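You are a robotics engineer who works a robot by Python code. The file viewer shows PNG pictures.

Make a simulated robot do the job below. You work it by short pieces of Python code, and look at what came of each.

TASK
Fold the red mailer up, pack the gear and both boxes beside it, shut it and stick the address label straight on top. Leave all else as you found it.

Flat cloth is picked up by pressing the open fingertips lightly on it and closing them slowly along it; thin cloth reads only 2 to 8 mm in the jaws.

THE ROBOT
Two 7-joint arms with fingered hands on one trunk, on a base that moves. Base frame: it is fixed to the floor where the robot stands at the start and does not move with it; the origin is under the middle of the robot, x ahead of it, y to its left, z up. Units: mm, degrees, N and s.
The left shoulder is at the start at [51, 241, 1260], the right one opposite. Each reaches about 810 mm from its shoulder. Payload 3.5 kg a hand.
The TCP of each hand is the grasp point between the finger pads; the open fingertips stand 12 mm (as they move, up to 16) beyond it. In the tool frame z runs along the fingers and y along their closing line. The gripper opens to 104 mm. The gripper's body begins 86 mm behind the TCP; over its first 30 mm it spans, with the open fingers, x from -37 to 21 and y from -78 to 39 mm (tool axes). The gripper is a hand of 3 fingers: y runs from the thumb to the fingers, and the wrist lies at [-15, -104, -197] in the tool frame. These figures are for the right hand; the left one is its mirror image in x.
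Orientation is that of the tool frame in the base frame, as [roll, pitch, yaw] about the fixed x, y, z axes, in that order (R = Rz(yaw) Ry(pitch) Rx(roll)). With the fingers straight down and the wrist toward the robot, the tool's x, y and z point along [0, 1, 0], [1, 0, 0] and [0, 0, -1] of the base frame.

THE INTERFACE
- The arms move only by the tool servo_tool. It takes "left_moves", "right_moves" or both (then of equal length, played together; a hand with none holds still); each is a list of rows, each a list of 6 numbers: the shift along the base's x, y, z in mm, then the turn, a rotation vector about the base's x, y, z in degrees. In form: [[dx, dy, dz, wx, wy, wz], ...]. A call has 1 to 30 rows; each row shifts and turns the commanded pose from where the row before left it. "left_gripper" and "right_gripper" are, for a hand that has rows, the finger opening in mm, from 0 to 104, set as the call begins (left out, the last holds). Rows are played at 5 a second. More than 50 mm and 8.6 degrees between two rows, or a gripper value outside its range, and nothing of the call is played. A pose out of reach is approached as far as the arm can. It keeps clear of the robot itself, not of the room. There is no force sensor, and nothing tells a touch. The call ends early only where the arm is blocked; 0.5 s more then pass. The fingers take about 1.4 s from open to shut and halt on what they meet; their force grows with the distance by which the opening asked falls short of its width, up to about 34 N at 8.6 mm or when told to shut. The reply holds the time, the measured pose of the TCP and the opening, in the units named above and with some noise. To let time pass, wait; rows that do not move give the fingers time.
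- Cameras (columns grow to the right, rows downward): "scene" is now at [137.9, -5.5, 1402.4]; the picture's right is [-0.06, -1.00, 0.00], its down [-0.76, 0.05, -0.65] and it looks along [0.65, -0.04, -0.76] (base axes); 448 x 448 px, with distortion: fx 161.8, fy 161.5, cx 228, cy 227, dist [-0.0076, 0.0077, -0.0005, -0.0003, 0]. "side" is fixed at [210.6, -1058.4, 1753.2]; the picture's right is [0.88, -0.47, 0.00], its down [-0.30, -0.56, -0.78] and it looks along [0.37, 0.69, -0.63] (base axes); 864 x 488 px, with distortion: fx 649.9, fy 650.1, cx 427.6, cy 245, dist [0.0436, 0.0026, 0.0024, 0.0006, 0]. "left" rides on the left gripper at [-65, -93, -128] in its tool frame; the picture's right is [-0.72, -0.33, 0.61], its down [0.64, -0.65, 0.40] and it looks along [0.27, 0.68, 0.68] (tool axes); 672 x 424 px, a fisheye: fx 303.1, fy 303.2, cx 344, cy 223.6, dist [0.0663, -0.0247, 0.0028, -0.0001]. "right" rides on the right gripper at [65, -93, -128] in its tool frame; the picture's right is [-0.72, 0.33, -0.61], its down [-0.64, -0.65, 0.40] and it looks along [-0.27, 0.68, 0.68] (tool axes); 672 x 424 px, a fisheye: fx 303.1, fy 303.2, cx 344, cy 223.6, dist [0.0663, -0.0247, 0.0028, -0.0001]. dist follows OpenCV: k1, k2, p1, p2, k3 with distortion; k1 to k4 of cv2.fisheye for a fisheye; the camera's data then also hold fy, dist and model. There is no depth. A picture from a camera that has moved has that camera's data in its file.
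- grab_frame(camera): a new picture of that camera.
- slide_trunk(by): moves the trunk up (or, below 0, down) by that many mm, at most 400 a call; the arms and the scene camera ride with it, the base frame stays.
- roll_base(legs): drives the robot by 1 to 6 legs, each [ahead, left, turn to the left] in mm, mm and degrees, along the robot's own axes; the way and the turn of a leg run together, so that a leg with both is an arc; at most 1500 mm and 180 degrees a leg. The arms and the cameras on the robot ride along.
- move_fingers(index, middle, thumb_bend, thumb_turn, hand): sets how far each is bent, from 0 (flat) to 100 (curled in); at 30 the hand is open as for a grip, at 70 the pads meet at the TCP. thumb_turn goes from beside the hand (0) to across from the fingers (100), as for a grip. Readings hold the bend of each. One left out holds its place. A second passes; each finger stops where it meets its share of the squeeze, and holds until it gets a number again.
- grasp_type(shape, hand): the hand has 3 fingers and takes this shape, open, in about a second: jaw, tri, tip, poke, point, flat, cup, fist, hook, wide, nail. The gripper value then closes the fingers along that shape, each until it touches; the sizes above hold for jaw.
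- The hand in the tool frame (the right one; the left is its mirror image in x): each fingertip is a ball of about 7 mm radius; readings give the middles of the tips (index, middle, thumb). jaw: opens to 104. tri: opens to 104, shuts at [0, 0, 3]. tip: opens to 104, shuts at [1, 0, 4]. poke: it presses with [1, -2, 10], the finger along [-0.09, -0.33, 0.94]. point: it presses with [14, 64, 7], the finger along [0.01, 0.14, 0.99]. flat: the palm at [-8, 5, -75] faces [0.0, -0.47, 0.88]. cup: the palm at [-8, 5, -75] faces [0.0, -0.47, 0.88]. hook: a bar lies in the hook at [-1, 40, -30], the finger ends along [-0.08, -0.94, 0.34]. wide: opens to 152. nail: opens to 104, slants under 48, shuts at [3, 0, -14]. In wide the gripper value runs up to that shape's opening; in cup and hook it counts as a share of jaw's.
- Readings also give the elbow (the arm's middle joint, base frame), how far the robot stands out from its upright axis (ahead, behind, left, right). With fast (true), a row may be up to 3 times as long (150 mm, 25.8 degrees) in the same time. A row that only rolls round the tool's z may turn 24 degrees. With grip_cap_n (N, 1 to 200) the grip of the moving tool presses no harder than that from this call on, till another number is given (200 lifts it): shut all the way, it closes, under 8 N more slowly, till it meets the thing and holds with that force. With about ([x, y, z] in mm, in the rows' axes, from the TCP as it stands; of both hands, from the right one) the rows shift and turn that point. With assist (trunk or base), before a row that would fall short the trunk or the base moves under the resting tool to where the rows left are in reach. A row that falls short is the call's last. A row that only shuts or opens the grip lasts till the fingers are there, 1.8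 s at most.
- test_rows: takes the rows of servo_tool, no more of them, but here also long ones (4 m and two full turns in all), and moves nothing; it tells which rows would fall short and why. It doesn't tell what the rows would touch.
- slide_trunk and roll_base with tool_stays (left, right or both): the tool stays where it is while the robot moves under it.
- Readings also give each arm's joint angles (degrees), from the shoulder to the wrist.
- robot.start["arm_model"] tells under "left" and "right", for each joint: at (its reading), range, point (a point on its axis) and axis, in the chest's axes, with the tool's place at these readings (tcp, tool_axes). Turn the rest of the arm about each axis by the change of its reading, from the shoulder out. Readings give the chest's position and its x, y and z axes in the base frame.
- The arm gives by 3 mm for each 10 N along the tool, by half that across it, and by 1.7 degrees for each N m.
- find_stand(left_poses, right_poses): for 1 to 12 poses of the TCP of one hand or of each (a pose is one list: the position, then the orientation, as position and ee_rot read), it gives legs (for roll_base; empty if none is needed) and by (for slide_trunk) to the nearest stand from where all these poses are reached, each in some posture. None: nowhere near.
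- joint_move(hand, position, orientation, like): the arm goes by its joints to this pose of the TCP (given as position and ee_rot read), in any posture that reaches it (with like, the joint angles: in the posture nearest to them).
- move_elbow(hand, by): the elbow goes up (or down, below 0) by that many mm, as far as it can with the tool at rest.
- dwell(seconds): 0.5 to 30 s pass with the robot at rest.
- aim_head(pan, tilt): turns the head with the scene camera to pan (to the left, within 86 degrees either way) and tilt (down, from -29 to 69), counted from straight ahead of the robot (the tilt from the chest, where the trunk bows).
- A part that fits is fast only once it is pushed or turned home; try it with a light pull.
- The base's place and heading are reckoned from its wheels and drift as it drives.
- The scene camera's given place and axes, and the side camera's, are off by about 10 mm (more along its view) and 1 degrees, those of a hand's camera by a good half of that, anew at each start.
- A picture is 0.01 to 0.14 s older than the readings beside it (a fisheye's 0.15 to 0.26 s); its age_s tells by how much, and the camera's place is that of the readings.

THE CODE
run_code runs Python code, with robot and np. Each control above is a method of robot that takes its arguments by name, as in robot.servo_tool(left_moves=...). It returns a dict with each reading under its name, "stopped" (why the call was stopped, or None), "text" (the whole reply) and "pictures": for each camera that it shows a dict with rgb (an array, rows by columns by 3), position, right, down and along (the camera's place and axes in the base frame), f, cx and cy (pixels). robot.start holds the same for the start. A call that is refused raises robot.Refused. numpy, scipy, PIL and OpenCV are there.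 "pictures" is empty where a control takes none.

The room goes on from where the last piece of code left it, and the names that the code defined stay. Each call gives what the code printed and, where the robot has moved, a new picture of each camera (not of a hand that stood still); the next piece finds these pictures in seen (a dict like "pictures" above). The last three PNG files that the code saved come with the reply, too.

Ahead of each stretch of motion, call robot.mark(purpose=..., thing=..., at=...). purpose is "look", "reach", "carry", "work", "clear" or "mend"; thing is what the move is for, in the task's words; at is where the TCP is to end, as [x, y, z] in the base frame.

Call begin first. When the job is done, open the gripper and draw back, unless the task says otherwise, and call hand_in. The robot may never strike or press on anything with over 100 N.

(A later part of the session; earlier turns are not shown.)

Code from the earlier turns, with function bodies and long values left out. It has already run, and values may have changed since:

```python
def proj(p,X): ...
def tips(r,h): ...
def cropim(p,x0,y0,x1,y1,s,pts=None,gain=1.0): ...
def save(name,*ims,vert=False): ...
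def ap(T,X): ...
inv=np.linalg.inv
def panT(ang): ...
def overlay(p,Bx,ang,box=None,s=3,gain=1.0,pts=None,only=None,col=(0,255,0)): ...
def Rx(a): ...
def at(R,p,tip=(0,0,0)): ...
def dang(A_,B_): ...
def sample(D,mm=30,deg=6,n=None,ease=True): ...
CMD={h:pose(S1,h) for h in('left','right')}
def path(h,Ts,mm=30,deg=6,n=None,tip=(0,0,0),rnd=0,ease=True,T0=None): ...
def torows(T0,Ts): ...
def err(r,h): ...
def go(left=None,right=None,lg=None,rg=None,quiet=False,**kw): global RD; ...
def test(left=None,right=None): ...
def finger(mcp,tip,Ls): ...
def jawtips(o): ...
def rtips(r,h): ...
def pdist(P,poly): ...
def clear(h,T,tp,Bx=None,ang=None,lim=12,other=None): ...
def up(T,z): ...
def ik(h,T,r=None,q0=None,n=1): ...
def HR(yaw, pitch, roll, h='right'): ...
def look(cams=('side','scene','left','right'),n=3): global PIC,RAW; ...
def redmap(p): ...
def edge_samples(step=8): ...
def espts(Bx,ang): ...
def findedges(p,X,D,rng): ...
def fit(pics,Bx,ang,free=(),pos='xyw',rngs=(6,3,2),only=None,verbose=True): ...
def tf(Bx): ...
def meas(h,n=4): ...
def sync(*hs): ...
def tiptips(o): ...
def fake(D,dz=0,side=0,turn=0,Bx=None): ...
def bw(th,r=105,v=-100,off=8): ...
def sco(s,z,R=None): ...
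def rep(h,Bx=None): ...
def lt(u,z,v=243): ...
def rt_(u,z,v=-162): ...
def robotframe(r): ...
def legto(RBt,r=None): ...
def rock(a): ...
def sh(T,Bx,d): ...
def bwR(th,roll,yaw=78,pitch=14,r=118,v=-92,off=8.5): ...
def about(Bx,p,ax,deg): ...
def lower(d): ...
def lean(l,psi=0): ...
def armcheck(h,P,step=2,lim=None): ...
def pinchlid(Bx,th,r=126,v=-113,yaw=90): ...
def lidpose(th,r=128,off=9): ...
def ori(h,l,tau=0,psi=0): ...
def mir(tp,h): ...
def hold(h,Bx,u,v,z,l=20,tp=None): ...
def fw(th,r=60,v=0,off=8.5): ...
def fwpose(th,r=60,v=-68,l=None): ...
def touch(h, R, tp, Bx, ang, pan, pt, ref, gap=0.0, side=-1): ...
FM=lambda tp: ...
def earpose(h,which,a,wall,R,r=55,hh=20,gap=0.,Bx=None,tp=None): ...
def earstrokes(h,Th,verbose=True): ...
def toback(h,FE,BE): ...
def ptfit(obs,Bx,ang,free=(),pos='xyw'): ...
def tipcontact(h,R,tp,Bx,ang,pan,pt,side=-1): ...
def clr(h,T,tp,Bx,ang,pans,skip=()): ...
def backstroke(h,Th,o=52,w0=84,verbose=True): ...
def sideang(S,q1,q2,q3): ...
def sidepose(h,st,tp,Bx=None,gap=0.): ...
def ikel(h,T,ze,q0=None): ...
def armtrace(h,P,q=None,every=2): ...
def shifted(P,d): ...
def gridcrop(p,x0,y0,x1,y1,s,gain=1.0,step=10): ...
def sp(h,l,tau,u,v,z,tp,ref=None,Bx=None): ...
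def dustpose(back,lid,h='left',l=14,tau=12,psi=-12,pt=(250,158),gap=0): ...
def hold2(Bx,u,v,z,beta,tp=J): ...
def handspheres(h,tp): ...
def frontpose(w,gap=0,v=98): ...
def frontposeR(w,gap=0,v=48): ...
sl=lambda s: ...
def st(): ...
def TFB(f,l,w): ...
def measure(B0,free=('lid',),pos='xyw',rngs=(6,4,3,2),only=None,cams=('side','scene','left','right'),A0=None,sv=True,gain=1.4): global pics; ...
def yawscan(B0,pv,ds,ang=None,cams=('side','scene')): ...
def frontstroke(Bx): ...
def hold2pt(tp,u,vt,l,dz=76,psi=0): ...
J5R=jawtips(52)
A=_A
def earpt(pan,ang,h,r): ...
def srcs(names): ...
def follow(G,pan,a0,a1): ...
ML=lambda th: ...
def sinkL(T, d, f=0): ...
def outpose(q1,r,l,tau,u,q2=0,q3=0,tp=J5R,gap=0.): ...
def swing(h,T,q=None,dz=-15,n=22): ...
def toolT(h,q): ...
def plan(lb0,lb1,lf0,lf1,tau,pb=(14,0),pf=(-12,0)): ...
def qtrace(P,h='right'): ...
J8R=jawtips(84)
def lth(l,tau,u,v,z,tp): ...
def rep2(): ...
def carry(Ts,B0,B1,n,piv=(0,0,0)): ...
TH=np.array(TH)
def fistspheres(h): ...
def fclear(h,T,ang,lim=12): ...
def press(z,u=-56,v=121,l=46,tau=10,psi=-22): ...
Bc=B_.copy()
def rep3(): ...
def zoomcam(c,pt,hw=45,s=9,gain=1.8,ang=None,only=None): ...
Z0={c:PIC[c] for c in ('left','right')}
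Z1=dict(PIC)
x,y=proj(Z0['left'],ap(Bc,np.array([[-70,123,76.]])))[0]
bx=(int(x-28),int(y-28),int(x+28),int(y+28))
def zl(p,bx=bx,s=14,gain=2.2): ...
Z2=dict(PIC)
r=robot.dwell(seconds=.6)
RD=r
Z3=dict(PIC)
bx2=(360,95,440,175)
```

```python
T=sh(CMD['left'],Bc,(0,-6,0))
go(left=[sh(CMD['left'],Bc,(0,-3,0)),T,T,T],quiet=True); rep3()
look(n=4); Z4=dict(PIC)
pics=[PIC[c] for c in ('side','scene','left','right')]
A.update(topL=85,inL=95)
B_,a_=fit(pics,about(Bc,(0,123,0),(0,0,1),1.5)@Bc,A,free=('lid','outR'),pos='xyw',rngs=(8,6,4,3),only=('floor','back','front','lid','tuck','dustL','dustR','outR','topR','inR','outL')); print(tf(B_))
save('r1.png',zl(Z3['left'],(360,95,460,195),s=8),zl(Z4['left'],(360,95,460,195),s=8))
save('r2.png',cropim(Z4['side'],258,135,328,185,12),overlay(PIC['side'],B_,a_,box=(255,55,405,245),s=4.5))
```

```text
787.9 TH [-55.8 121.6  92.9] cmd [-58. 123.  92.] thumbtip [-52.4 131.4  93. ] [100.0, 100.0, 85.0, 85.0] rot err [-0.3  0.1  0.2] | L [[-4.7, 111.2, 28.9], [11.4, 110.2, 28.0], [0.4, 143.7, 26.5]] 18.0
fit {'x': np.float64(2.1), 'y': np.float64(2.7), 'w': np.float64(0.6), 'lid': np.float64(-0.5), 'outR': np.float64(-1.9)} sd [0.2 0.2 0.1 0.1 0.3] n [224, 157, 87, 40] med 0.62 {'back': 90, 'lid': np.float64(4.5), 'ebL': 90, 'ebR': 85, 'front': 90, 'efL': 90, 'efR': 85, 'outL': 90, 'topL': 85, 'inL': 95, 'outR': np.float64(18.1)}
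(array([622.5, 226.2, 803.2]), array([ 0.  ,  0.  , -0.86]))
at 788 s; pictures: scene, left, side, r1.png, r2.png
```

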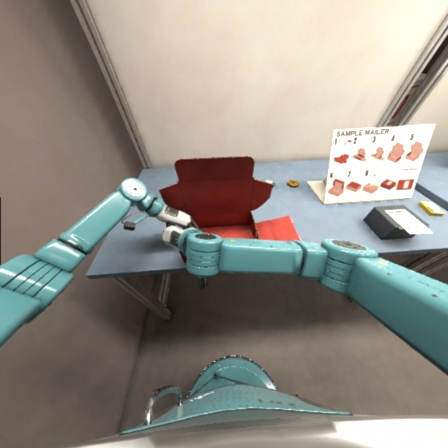

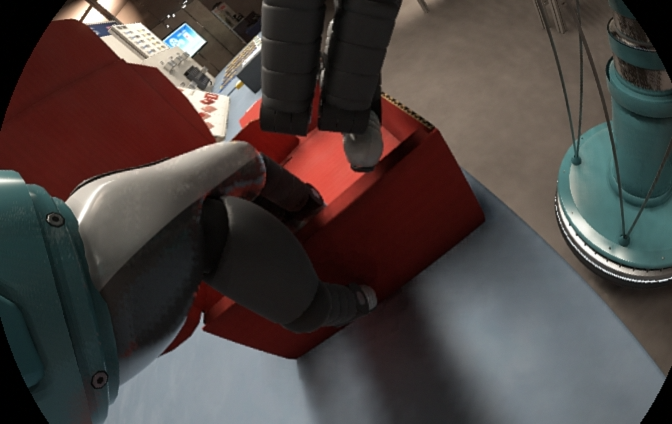

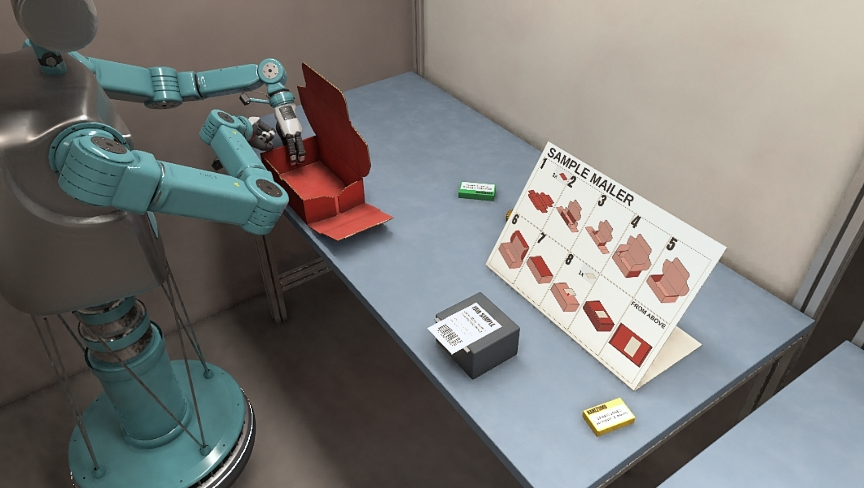

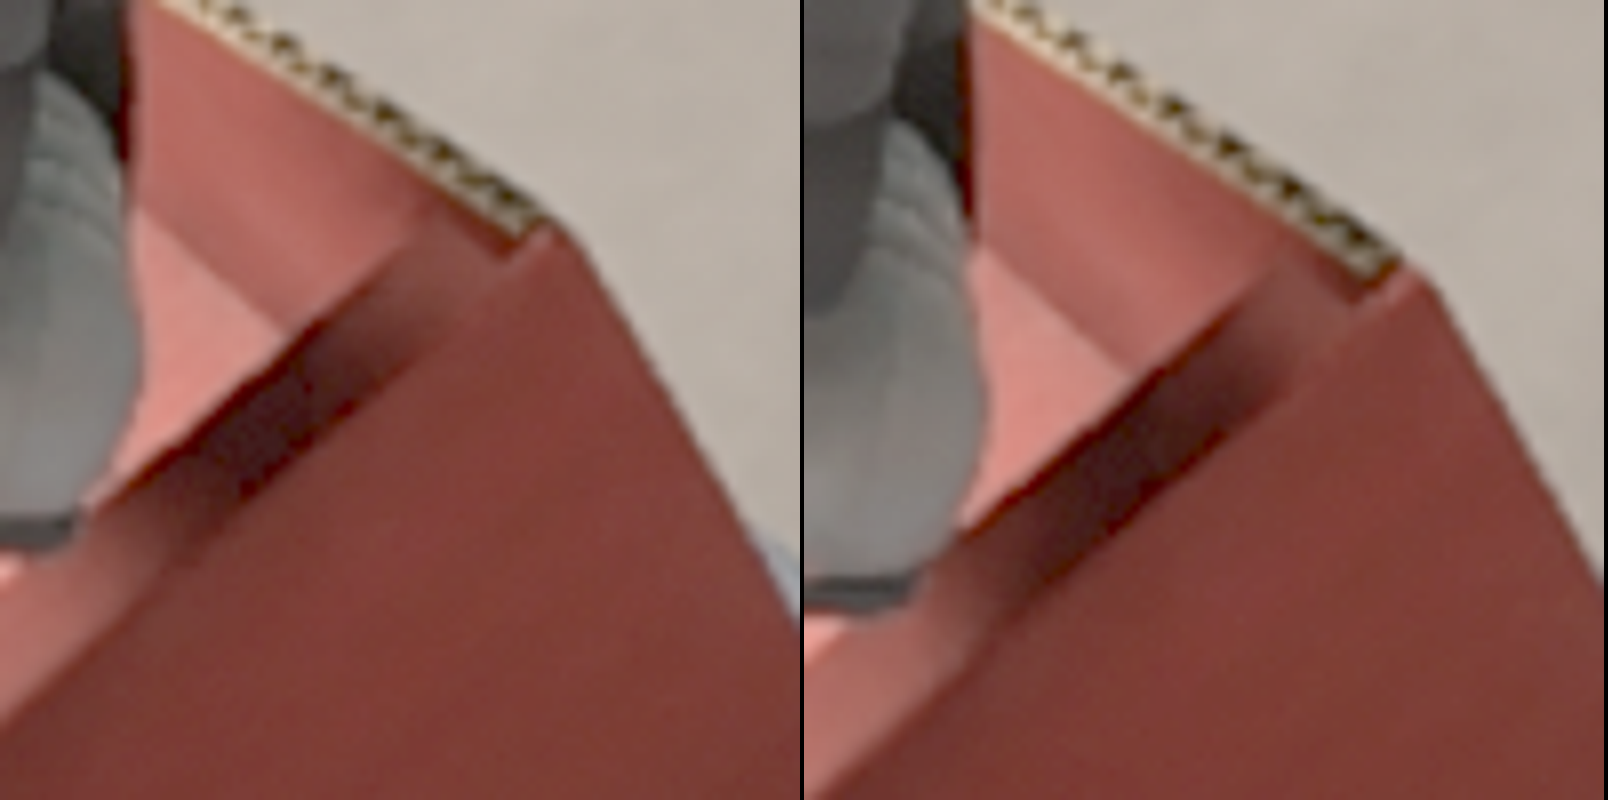

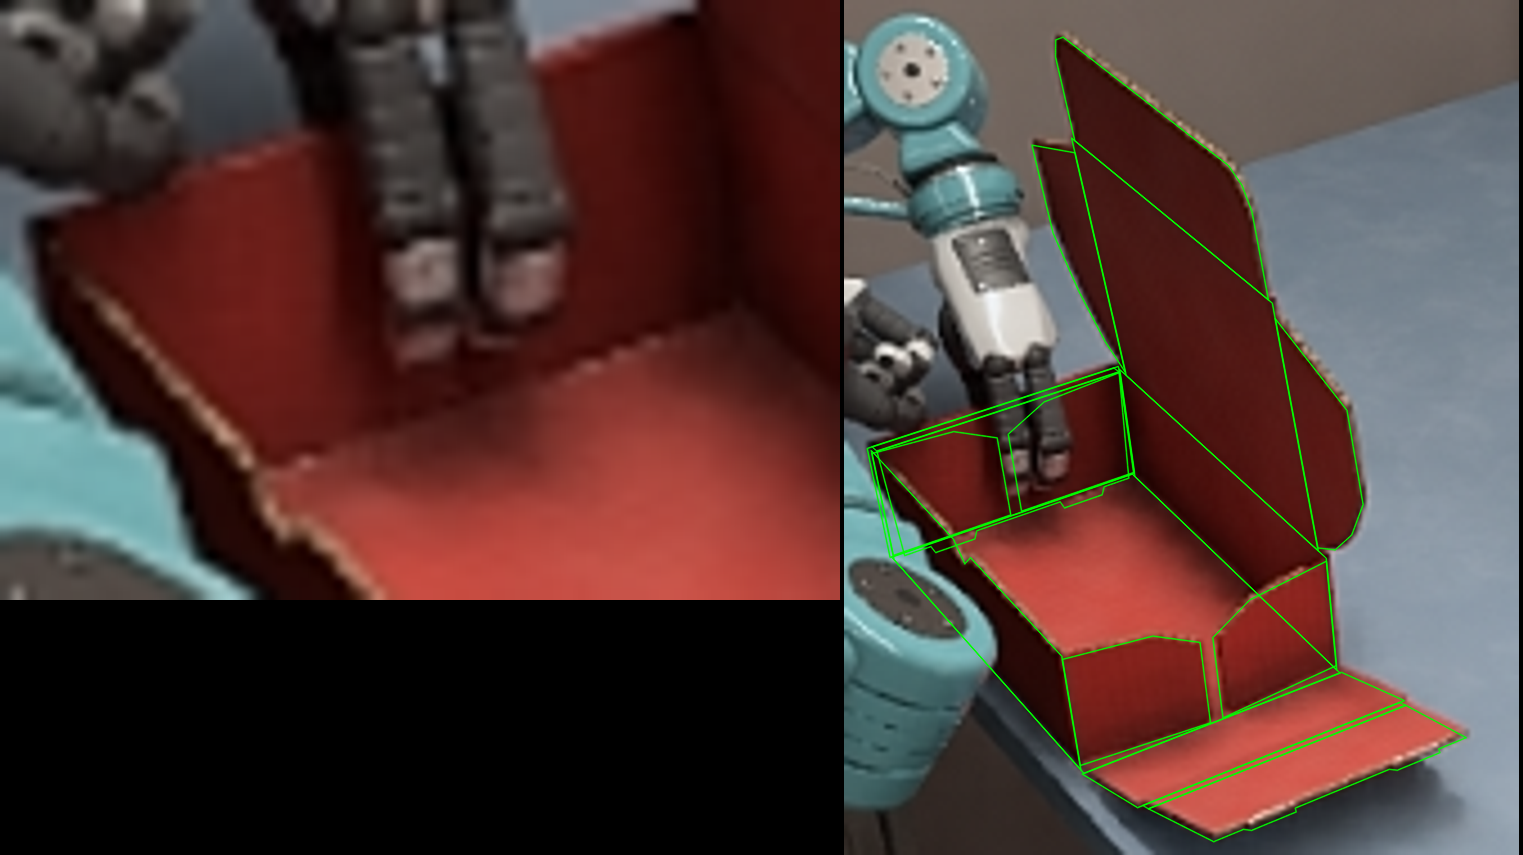

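```python
Bc=TFB(622.5,226.0,-0.9); Bi=inv(Bc); A.update(lid=4.5,outR=18,topL=86,inL=94)
J8L=mir(J8R,'left'); tl=np.array(RD['left_fingertips'])
HFL=hold('left',Bc,4,-6,7,l=16,tp=J8L); print(ap(Bi@HFL,J8L).round().tolist(),clear('left',HFL,J8L,Bc,A,lim=14))
T0L=CMD['left'].copy(); T0R=CMD['right'].copy()
PL=[T0L]+path('left',[up(T0L,72),up(sh(HFL,Bc,(0,14,0)),96),up(HFL,60),up(HFL,1)],mm=30,deg=7,rnd=12)+[up(HFL,-4),up(HFL,-7)]
HOV2=Bc@at(ori('right',30,4,-6),(-30,-95,185),TH)
PR=path('right',[press(125,-72,100),Bc@at(ori('right',38,6,-12),(-70,-10,165),TH),HOV2],mm=38,deg=7,rnd=14)
PR2=PR+[PR[-1]]*(len(PL)-len(PR))
for i,(a,b) in enumerate(zip(PL,PR2)):
    tp=mir(jawtips(min(84,18+14*i)),'left')
    Pf,rf,_=fistspheres('right'); P2,r2,_=handspheres('left',tp); d=(np.linalg.norm(ap(b,Pf)[:,None]-ap(a,P2)[None],axis=2)-rf[:,None]-r2[None]).min()
    print(i,ap(Bi@a,tp)[[0,2]].round().astype(int).tolist(),clear('left',a,tp,Bc,A,lim=8),round(d))
test(left=PL,right=PR); armcheck('left',PL)
# lid push and way down
def lidp(u,z,v=-70,l=42): return Bc@at(ori('right',l,2,0),(u,v,z),J5R[1])
WP=[lidp(45,190),lidp(66,188),lidp(100,184)]
PP=path('right',WP,mm=22,deg=6,T0=HOV2,rnd=8)
W2=[lidp(30,176,-110),sp('right',44,-6,-45,200,112,J5R),sp('right',68,-4,-104,246,48,J5R),sp('right',84,0,-108,252,15,J5R),sp('right',84,0,-56,252,15,J5R)]
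PQ=path('right',W2,mm=34,deg=7.5,tip=FM(J5R),rnd=12,T0=PP[-1])
for i,T in enumerate(PP+PQ): print(i,ap(Bi@T,J5R).round().astype(int).tolist(),clear('right',T,J5R,Bc,A,lim=12,other=(HFL,J8L)))
test(right=PR+PP+PQ); armtrace('right',PR+PP+PQ,every=3)
```

```text
[[4.0, -6.0, 7.0], [21.0, -7.0, 11.0], [10.0, 92.0, 7.0]] {'table': (1, 'thumb3'), 'floor': (-1, 'thumb3')}
0 [[-5, 107, 28], [1, 140, 26]] {'efL': (7, 'index3'), 'ebL': (8, 'middle3'), 'outL': (5, 'thumb3'), 'inL': (4, 'index3')} 25
1 [[-6, 100, 45], [2, 147, 42]] {} 38
2 [[-6, 94, 72], [2, 154, 68]] {} 45
3 [[-6, 84, 99], [2, 158, 93]] {} 60
4 [[-3, 56, 103], [5, 144, 99]] {} 66
5 [[0, 30, 103], [8, 127, 101]] {} 68
6 [[4, 8, 98], [10, 106, 98]] {} 73
7 [[4, -3, 74], [10, 95, 74]] {} 85
8 [[4, -6, 48], [10, 92, 48]] {} 94
9 [[4, -6, 21], [10, 92, 22]] {} 108
10 [[4, -6, 8], [10, 92, 8]] {'table': (2, 'thumb3'), 'floor': (0, 'thumb3')} 116
11 [[4, -6, 3], [10, 92, 3]] {'table': (-3, 'thumb3'), 'floor': (-5, 'thumb3')} 120
12 [[4, -6, 0], [10, 92, 0]] {'table': (-6, 'thumb3'), 'floor': (-8, 'thumb3')} 122
left every row is in reach
left fingertips at the last pose, as now bent (base frame): [[592.0, 325.0, 803.0], [609.0, 327.0, 807.0], [595.0, 358.0, 805.0]]
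right every row is in reach
right fingertips at the last pose, as now bent (base frame): [[566.0, 184.0, 1026.0], [580.0, 182.0, 1034.0], [573.0, 209.0, 986.0]]
left elbow l 557.0 584.0 elbow z min 981.0 f there 380.0 wrist l 378.0 469.0 z min 998.0 ik err 0.0 q [ 54.  24. -52.  83.  68. -61. -56.]
0 [[5, -70, 174], [20, -71, 183], [6, -137, 175]] {}
1 [[20, -70, 177], [34, -70, 187], [24, -137, 179]] {}
2 [[37, -71, 179], [51, -70, 189], [43, -137, 182]] {'lid': (10, 'middle3')}
3 [[57, -71, 177], [70, -70, 187], [63, -137, 180]] {'lid': (-7, 'middle3'), 'tuck': (12, 'middle2'), 'dustR': (-2, 'thumb3')}
4 [[77, -71, 174], [90, -70, 185], [82, -137, 177]] {'lid': (-10, 'middle2'), 'tuck': (-3, 'middle1'), 'dustR': (-11, 'thumb2')}
5 [[87, -71, 173], [100, -70, 184], [92, -137, 176]] {'lid': (-9, 'middle1'), 'tuck': (-9, 'middle1'), 'dustR': (-11, 'thumb2')}
6 [[70, -80, 171], [83, -80, 182], [75, -147, 174]] {'lid': (-8, 'middle2'), 'tuck': (5, 'middle1'), 'dustR': (-8, 'thumb3')}
7 [[41, -97, 168], [54, -96, 179], [46, -163, 171]] {'lid': (8, 'middle3')}
8 [[14, -115, 162], [27, -114, 173], [19, -181, 166]] {}
9 [[-4, -138, 147], [9, -138, 158], [-1, -204, 152]] {}
10 [[-22, -162, 132], [-9, -161, 143], [-20, -228, 139]] {}
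11 [[-40, -185, 116], [-27, -185, 128], [-40, -251, 125]] {}
12 [[-58, -206, 99], [-46, -205, 110], [-59, -271, 108]] {}
13 [[-75, -220, 78], [-65, -219, 92], [-77, -286, 87]] {}
14 [[-92, -234, 58], [-83, -233, 73], [-95, -300, 67]] {}
15 [[-106, -246, 39], [-100, -245, 55], [-109, -312, 47]] {}
16 [[-108, -249, 24], [-104, -249, 40], [-110, -315, 30]] {}
17 [[-106, -252, 9], [-104, -251, 26], [-107, -318, 15]] {}
18 [[-74, -252, 7], [-71, -252, 23], [-74, -318, 13]] {'table': (1, 'index2'), 'inR': (5, 'middle3')}
19 [[-57, -252, 7], [-55, -252, 23], [-58, -318, 13]] {'table': (0, 'index2'), 'inR': (0, 'middle2')}
right every row is in reach
right fingertips at the last pose, as now bent (base frame): [[504.0, -4.0, 815.0], [506.0, -6.0, 831.0], [539.0, 21.0, 797.0]]
0 elb [ 402.  -30. 1000.] wr [ 422.  245. 1044.] q [ 64.   6. -81. 105.   4. -70.   8.] 0.0
3 elb [ 401. -131. 1041.] wr [ 443.  138. 1105.] q [ 70.  26. -73. 121.  28. -66.  -1.] 0.0
6 elb [ 375. -206. 1087.] wr [ 509.   32. 1146.] q [ 76.  42. -67. 115.  63. -55. -25.] 0.0
9 elb [ 373. -210. 1091.] wr [ 531.   14. 1146.] q [ 77.  43. -66. 110.  67. -51. -38.] 0.0
12 elb [ 390. -188. 1090.] wr [ 581.   12. 1137.] q [ 78.  37. -67.  96.  72. -47. -52.] 0.0
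15 elb [ 362. -221. 1088.] wr [ 544.  -14. 1131.] q [ 75.  45. -66. 106.  70. -46. -48.] 0.0
18 elb [ 291. -276. 1091.] wr [ 470.  -61. 1100.] q [ 66.  62. -66. 123.  61. -42. -41.] 0.0
21 elb [ 203. -309. 1100.] wr [ 383. -108. 1023.] q [ 40.  77. -61. 132.  21. -23. -22.] 0.0
24 elb [  74. -254.  995.] wr [ 314. -148.  898.] q [-22.  52.  -8. 119. -22.   8. -23.] 0.0
27 elb [ 107. -221.  949.] wr [ 362. -159.  852.] q [ -8.  44. -13. 103. -25.  21. -28.] 0.0
at 788 s; pictures: scene, side
```

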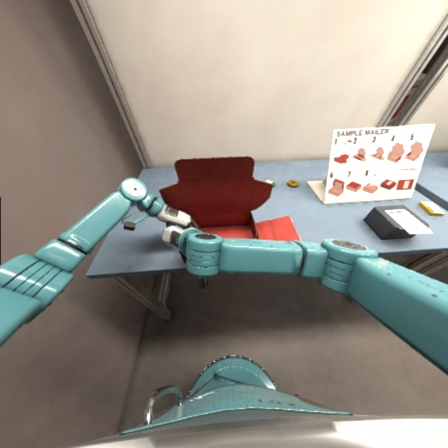

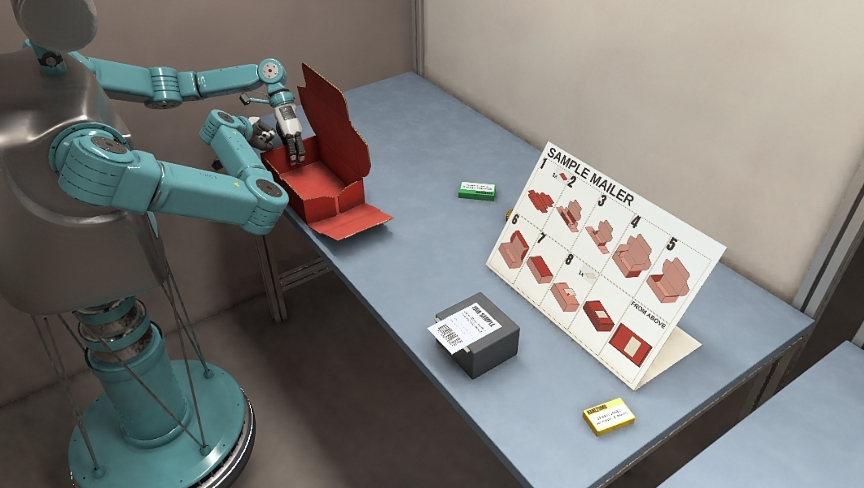

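```python
def spp(l,tau,psi,u,v,z,tp=J5R): return Bc@at(ori('right',l,tau,psi),(u,-v,z),FM(tp))
def sidep(q1,q2,q3,rr,l,tau,psi,u,gap=0): return touch('right',ori('right',l,tau,psi),J5R,Bc,{**A,**sideang('R',q1,q2,q3)},'inR',(u,-(207+rr)),FM(J5R),gap)
W2=[lidp(30,176,-110),spp(44,-6,-8,-45,200,112),spp(68,-4,-15,-106,250,52),spp(84,0,-16,-108,256,19),spp(84,0,-16,-58,258,19)]
PQ=path('right',W2,mm=34,deg=7.5,tip=FM(J5R),rnd=12,T0=PP[-1])
STP=[(26,3,3,50,80,0,-16,-50),(36,9,8,46,72,4,-14,-34),(52,16,14,45,56,10,-10,-8),(70,19,17,45,42,15,-5,4),(89,20,18,46,30,19,-2,8),(91,32,28,48,22,20,0,10),(91,48,42,50,17,21,0,10)]
SP=[sidep(*s) for s in STP]
for s,(T,nm,d) in zip(STP,SP): print(s[:3],nm,ap(Bi@T,J5R).round().astype(int).tolist(),clear('right',T,J5R,Bc,{**A,'lid':0,**sideang('R',*s[:3])},lim=8,other=(HFL,J8L)))
WF=[spp(16,24,0,8,95,112),spp(15,25,0,7,79,97),spp(13,22,0,6,75,83),spp(12,19,0,6,73,68)]
for T in WF: print(ap(Bi@T,J5R).round().astype(int).tolist())
PS=path('right',[s[0] for s in SP],mm=20,deg=6,tip=FM(J5R),rnd=8,T0=PQ[-1],ease=False)
PW=path('right',WF,mm=12,deg=5,tip=FM(J5R),rnd=6,T0=PS[-1])
print(len(PQ),len(PS),len(PW))
test(right=PR+PP+PQ+PS+PW); armtrace('right',PR+PP+PQ+PS+PW,every=3)
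for i,T in enumerate(PQ[-5:]): print(i,ap(Bi@T,J5R).round().astype(int).tolist(),clear('right',T,J5R,Bc,A,lim=12))
```

```text
(26, 3, 3) middle2 [[-52, -260, 22], [-48, -261, 38], [-70, -324, 28]] {'inR': (0, 'middle2')}
(36, 9, 8) middle1 [[-37, -253, 50], [-31, -253, 66], [-48, -318, 55]] {'inR': (0, 'middle1')}
(52, 16, 14) middle1 [[-13, -210, 97], [-3, -211, 111], [-12, -277, 96]] {'inR': (0, 'middle1')}
(70, 19, 17) index2 [[-3, -151, 117], [11, -152, 128], [7, -216, 109]] {'inR': (0, 'index2')}
(89, 20, 18) index3 [[1, -106, 118], [15, -105, 127], [14, -169, 104]] {'inR': (0, 'index3')}
(91, 32, 28) index3 [[2, -84, 108], [18, -84, 114], [16, -147, 90]] {'inR': (0, 'index3')}
(91, 48, 42) index3 [[2, -70, 85], [18, -69, 89], [14, -132, 65]] {'ebR': (-4, 'thumb3'), 'outR': (-2, 'thumb3'), 'topR': (2, 'thumb3'), 'inR': (0, 'index3')}
[[0, -95, 110], [16, -95, 114], [13, -156, 86]]
[[-1, -79, 95], [15, -79, 99], [12, -140, 70]]
[[-2, -75, 81], [14, -75, 85], [9, -137, 59]]
[[-2, -73, 66], [14, -73, 70], [8, -136, 48]]
14 15 8
right every row is in reach
right fingertips at the last pose, as now bent (base frame): [[594.0, 167.0, 914.0], [610.0, 167.0, 916.0], [583.0, 200.0, 882.0]]
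0 elb [ 402.  -30. 1000.] wr [ 422.  245. 1044.] q [ 64.   6. -81. 105.   4. -70.   8.] 0.0
3 elb [ 401. -131. 1041.] wr [ 443.  138. 1105.] q [ 70.  26. -73. 121.  28. -66.  -1.] 0.0
6 elb [ 375. -206. 1087.] wr [ 509.   32. 1146.] q [ 76.  42. -67. 115.  63. -55. -25.] 0.0
9 elb [ 373. -210. 1091.] wr [ 531.   14. 1146.] q [ 77.  43. -66. 110.  67. -51. -38.] 0.0
12 elb [ 390. -188. 1090.] wr [ 581.   12. 1137.] q [ 78.  37. -67.  96.  72. -47. -52.] 0.0
15 elb [ 362. -221. 1088.] wr [ 544.  -14. 1131.] q [ 75.  45. -66. 106.  70. -46. -48.] 0.0
18 elb [ 293. -273. 1085.] wr [ 461.  -50. 1101.] q [ 65.  61. -65. 125.  53. -46. -32.] 0.0
21 elb [ 212. -303. 1083.] wr [ 365.  -75. 1028.] q [ 40.  74. -62. 138.   7. -40.  -6.] 0.0
24 elb [ 165. -298. 1053.] wr [287. -94. 905.] q [ 13.  72. -63. 128. -68. -43.  35.] 0.0
27 elb [ 181. -279. 1017.] wr [ 330. -105.  856.] q [ 18.  64. -64. 112. -85. -41.  47.] 0.0
30 elb [ 200. -300. 1068.] wr [ 382. -127.  943.] q [ 31.  72. -63. 120. -57. -21.  40.] 0.0
33 elb [ 252. -301. 1122.] wr [ 440. -126. 1011.] q [ 76.  73. -97. 119. -14.  -8.  22.] 0.0
36 elb [ 316. -273. 1177.] wr [ 498. -104. 1047.] q [ 107.   60. -124.  111.    0.    4.   30.] 0.0
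39 elb [ 371. -226. 1200.] wr [ 557.  -72. 1058.] q [ 111.   46. -130.   98.    6.   19.   43.] 0.0
42 elb [ 410. -176. 1183.] wr [ 600.  -43. 1026.] q [ 106.   34. -131.   83.   11.   31.   51.] 0.0
45 elb [ 400. -191. 1190.] wr [ 602.  -70. 1039.] q [ 108.   37. -131.   83.   11.   36.   51.] 0.0
48 elb [ 410. -177. 1180.] wr [ 606.  -54. 1021.] q [ 105.   34. -131.   81.   12.   36.   53.] 0.0
50 elb [ 417. -165. 1182.] wr [ 606.  -42. 1016.] q [ 106.   31. -134.   80.   11.   34.   55.] 0.0
0 [[-107, -248, 45], [-101, -249, 60], [-127, -311, 52]] {}
1 [[-109, -252, 29], [-104, -253, 45], [-129, -316, 36]] {}
2 [[-108, -255, 14], [-105, -256, 30], [-126, -319, 20]] {}
3 [[-76, -257, 11], [-73, -257, 27], [-95, -321, 17]] {'table': (5, 'index2'), 'inR': (2, 'middle3')}
4 [[-59, -258, 11], [-57, -258, 27], [-78, -321, 17]] {'table': (4, 'index2'), 'inR': (-5, 'middle2')}
at 788 s; pictures: scene, side
```

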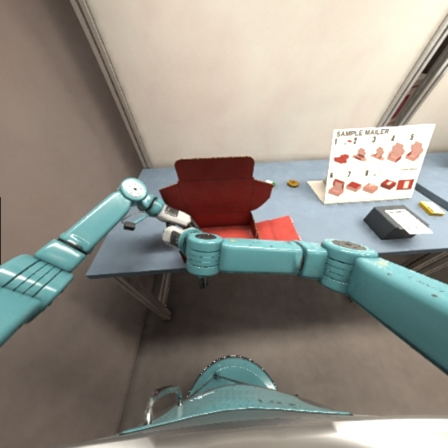

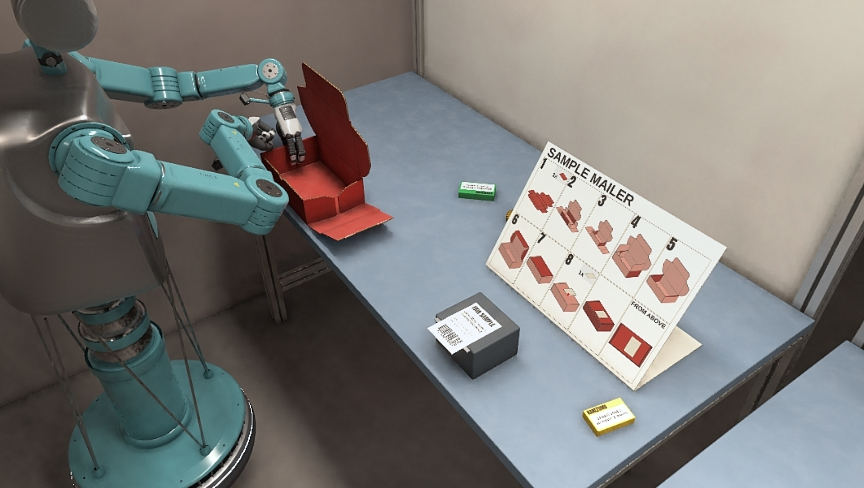

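```python
q_=armtrace('right',PR+PP+PQ,every=99)
for STP in ([(26,3,3,50,78,-2,-20,-52),(36,9,8,46,66,-2,-22,-42),(52,16,14,45,48,3,-22,-22),(70,19,17,45,32,10,-16,-4),(89,20,18,46,22,17,-8,6),(91,32,28,48,18,20,-3,8),(91,48,42,50,16,21,0,8)],):
    SP=[sidep(*s) for s in STP]
    for s,(T,nm,d) in zip(STP,SP): print(s[:3],nm,ap(Bi@T,J5R).round().astype(int).tolist(),clear('right',T,J5R,Bc,{**A,'lid':0,**sideang('R',*s[:3])},lim=8,other=(HFL,J8L)))
    PS=path('right',[s[0] for s in SP[:-1]],mm=20,deg=6,tip=FM(J5R),rnd=8,T0=PQ[-1],ease=False)
    PW=path('right',WF[1:],mm=12,deg=5,tip=FM(J5R),rnd=6,T0=PS[-1])
    armtrace('right',PS+PW,q=q_,every=2)
```

```text
0 elb [ 402.  -30. 1000.] wr [ 422.  245. 1044.] q [ 64.   6. -81. 105.   4. -70.   8.] 0.0
27 elb [ 181. -279. 1017.] wr [ 330. -105.  856.] q [ 18.  64. -64. 112. -85. -41.  47.] 0.0
(26, 3, 3) middle1 [[-54, -262, 19], [-50, -263, 35], [-79, -324, 25]] {'inR': (0, 'middle1')}
(36, 9, 8) middle1 [[-46, -259, 45], [-38, -262, 60], [-71, -321, 52]] {'inR': (0, 'middle1')}
(52, 16, 14) middle1 [[-28, -217, 97], [-16, -221, 109], [-47, -281, 100]] {'inR': (0, 'middle1')}
(70, 19, 17) index2 [[-11, -153, 119], [3, -156, 128], [-19, -219, 113]] {'inR': (0, 'index2')}
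(89, 20, 18) index3 [[-2, -105, 120], [14, -106, 125], [2, -170, 105]] {'inR': (0, 'index3')}
(91, 32, 28) index3 [[0, -84, 108], [16, -84, 113], [9, -147, 90]] {'inR': (0, 'index3')}
(91, 48, 42) index3 [[0, -70, 85], [16, -69, 89], [12, -132, 64]] {'ebR': (-3, 'thumb3'), 'outR': (-2, 'thumb3'), 'topR': (2, 'thumb3'), 'inR': (0, 'index3')}
0 elb [ 184. -281. 1020.] wr [333. -93. 875.] q [ 19.  64. -63. 117. -71. -42.  37.] 0.0
2 elb [ 198. -291. 1044.] wr [350. -84. 933.] q [ 27.  68. -64. 126. -42. -42.  23.] 0.0
4 elb [ 219. -296. 1068.] wr [378. -80. 990.] q [ 40.  70. -66. 130. -13. -40.  11.] 0.0
6 elb [ 244. -295. 1086.] wr [ 412.  -76. 1041.] q [ 54.  70. -69. 130.  16. -39.  -1.] 0.0
8 elb [ 272. -287. 1094.] wr [ 451.  -73. 1066.] q [ 65.  66. -73. 125.  42. -35. -15.] 0.0
10 elb [ 303. -272. 1098.] wr [ 493.  -68. 1080.] q [ 72.  60. -75. 116.  68. -33. -32.] 0.0
12 elb [ 329. -249. 1083.] wr [ 538.  -63. 1075.] q [ 71.  53. -71. 105.  94. -36. -54.] 0.0
14 elb [ 355. -214. 1058.] wr [ 584.  -53. 1053.] q [ 68.  44. -66.  91. 110. -46. -73.] 0.0
16 elb [ 359. -197. 1040.] wr [ 603.  -61. 1026.] q [ 64.  40. -63.  82. 118. -52. -83.] 0.0
18 elb [ 367. -189. 1041.] wr [ 606.  -46. 1018.] q [ 66.  38. -66.  80. 114. -52. -79.] 0.0
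19 elb [ 368. -187. 1042.] wr [ 606.  -42. 1016.] q [ 66.  37. -67.  80. 113. -51. -78.] 0.0
at 788 s; pictures: none, as the robot has not moved
```

```python
robot.mark(purpose='reach',thing='floor of the red mailer (to hold it)',at=HFL[:3,3].round().tolist())
go(left=PL,right=PR,lg=84)
print('L',ap(Bi,tips(RD,'left')).round(1).tolist())
r=robot.grasp_type(shape='jaw',hand='right'); RD=r
robot.mark(purpose='work',thing='lid of the red mailer (push it back clear of the side wall)',at=PP[-1][:3,3].round().tolist())
go(right=PP+[PP[-1]],rg=52,quiet=True); print('R',ap(Bi,tips(RD,'right')).round(1).tolist())
look(('side',)); S1=PIC['side']
robot.mark(purpose='reach',thing='right side wall of the red mailer',at=PQ[-1][:3,3].round().tolist())
PQ=path('right',[lidp(66,184),lidp(30,176,-110)]+W2[1:],mm=30,deg=7.5,tip=FM(J5R),rnd=12)
PQ=[lidp(92,184),lidp(80,184)]+path('right',[lidp(66,184),lidp(30,176,-110)]+W2[1:4],mm=32,deg=7.5,tip=FM(J5R),rnd=12,T0=lidp(80,184))
go(right=PQ); print('R',ap(Bi,tips(RD,'right')).round(1).tolist())
B_,a_=measure(Bc,free=('lid','outR'),A0={**A,'lid':0},rngs=(10,6,4,3),only=('floor','back','front','lid','tuck','dustL','dustR','outR','topR','inR','outL'),sv=False)
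save('r1.png',cropim(S1,255,45,415,255,4),overlay(PIC['side'],B_,a_,box=(255,45,415,275),s=4),overlay(PIC['right'],B_,a_,box=(250,100,560,424),s=2.4,gain=1.7))
```

```text
t 791.6 stopped None base [48.6, 226.5, 5.5] chest [107.7, 235.9, 1172.0]
  left [593.7, 337.4, 815.0] [178.9, -16.0, 5.8] open 85.6 jaw bend [38.0, 38.0, 37.0, 98.0] q [55.9, 24.2, -54.2, 84.1, 68.7, -61.3, -54.4] elb [316.0, 599.2, 988.7]
  right [598.9, 194.6, 981.1] [175.9, 30.1, 179.7] open 96.1 fist bend [100.0, 100.0, 85.0, 85.0] q [78.6, 43.5, -67.7, 111.2, 70.4, -53.9, -30.3] elb [396.1, -168.0, 1095.8]
  err left [-2.4 -4.1  7.9] [ 0.3  0.  -0. ]
  err right [-0.2 -0.3  1. ] [ 0.1 -0.1 -0.1]
L [[2.1, -11.1, 7.1], [17.9, -10.5, 11.5], [7.9, 89.6, 7.6]]
R [[88.8, -71.7, 170.4], [102.7, -70.9, 182.8], [95.1, -139.0, 173.9]]
t 797.9 stopped None base [48.6, 226.5, 5.5] chest [109.7, 234.5, 1170.7]
  right [502.0, 0.1, 819.7] [-178.5, 83.7, 171.1] open 51.3 jaw bend [50.0, 49.0, 50.0, 100.0] q [11.4, 67.2, -65.2, 118.0, -86.9, -46.9, 44.9] elb [193.6, -263.6, 1027.3]
  err left [-0.4 -4.   7.7] [ 0.3 -0.2 -0.1]
  err right [ 1.6 -0.5 -0.4] [-0.1  0.3 -0.3]
R [[-107.3, -256.6, 9.1], [-104.6, -255.7, 26.5], [-126.3, -321.2, 16.2]]
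fit {'x': np.float64(-2.4), 'y': np.float64(1.1), 'w': np.float64(0.7), 'lid': np.float64(-11.1), 'outR': np.float64(0.4)} sd [0.1 0.4 0.1 0.2 0.2] n [266, 249, 129, 213] med 1.11 {'back': 90, 'lid': np.float64(-11.1), 'ebL': 90, 'ebR': 85, 'front': 90, 'efL': 90, 'efR': 85, 'outL': 90, 'topL': 86, 'inL': 94, 'outR': np.float64(18.4)}
(array([620.1, 227.2, 803.2]), array([ 0.  ,  0.  , -0.17]))
at 798 s; pictures: scene, right, left, side
```

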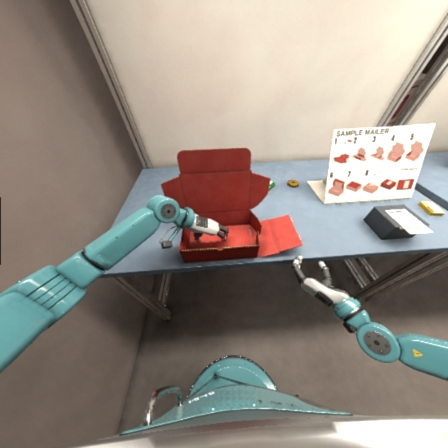

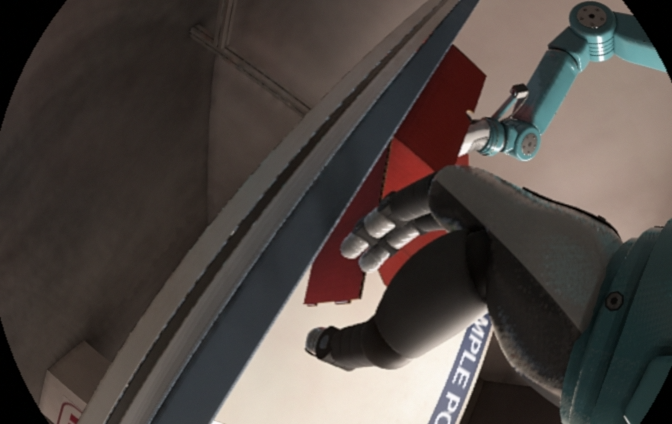

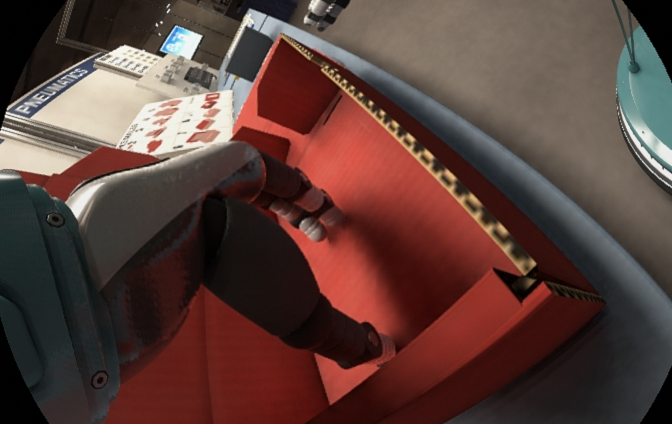

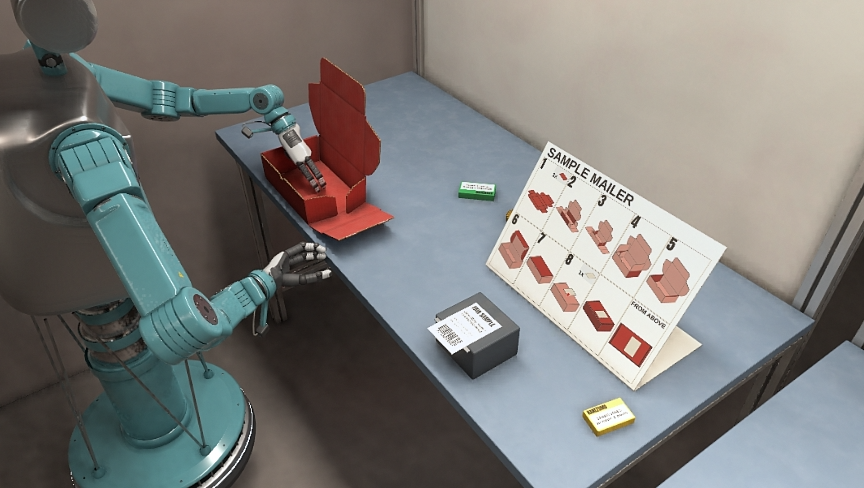

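```python
pics=[PIC[c] for c in ('side','scene','left','right')]
B2,a2=fit(pics,B_,{**a_,'back':86,'lid':-7,'ebR':72},free=('lid','back','ebR'),pos='xyw',rngs=(6,4,3),only=('floor','back','front','lid','tuck','dustL','dustR','outR','topR','inR','outL','ebR')); print(tf(B2))
save('r1.png',cropim(PIC['side'],255,125,395,245,6.5),overlay(PIC['side'],B2,a2,box=(255,125,395,245),s=6.5))
save('r2.png',overlay(PIC['left'],B2,a2,box=(200,0,640,424),s=2.2,gain=1.7,only=('back','ebR','efR','floor')),overlay(PIC['scene'],B2,a2,box=(150,140,310,270),s=6))
```

```text
fit {'x': np.float64(-0.0), 'y': np.float64(0.2), 'w': np.float64(-0.0), 'lid': np.float64(11.0), 'back': np.float64(-6.8), 'ebR': np.float64(7.3)} sd [0.1 0.3 0.1 1.  0.7 4.1] n [272, 258, 127, 218] med 0.77 {'back': np.float64(79.2), 'lid': np.float64(4.0), 'ebL': 90, 'ebR': np.float64(79.3), 'front': 90, 'efL': 90, 'efR': 85, 'outL': 90, 'topL': 86, 'inL': 94, 'outR': np.float64(18.4)}
(array([620.1, 227.3, 803.2]), array([ 0.  ,  0.  , -0.21]))
at 798 s; pictures: r1.png, r2.png
```

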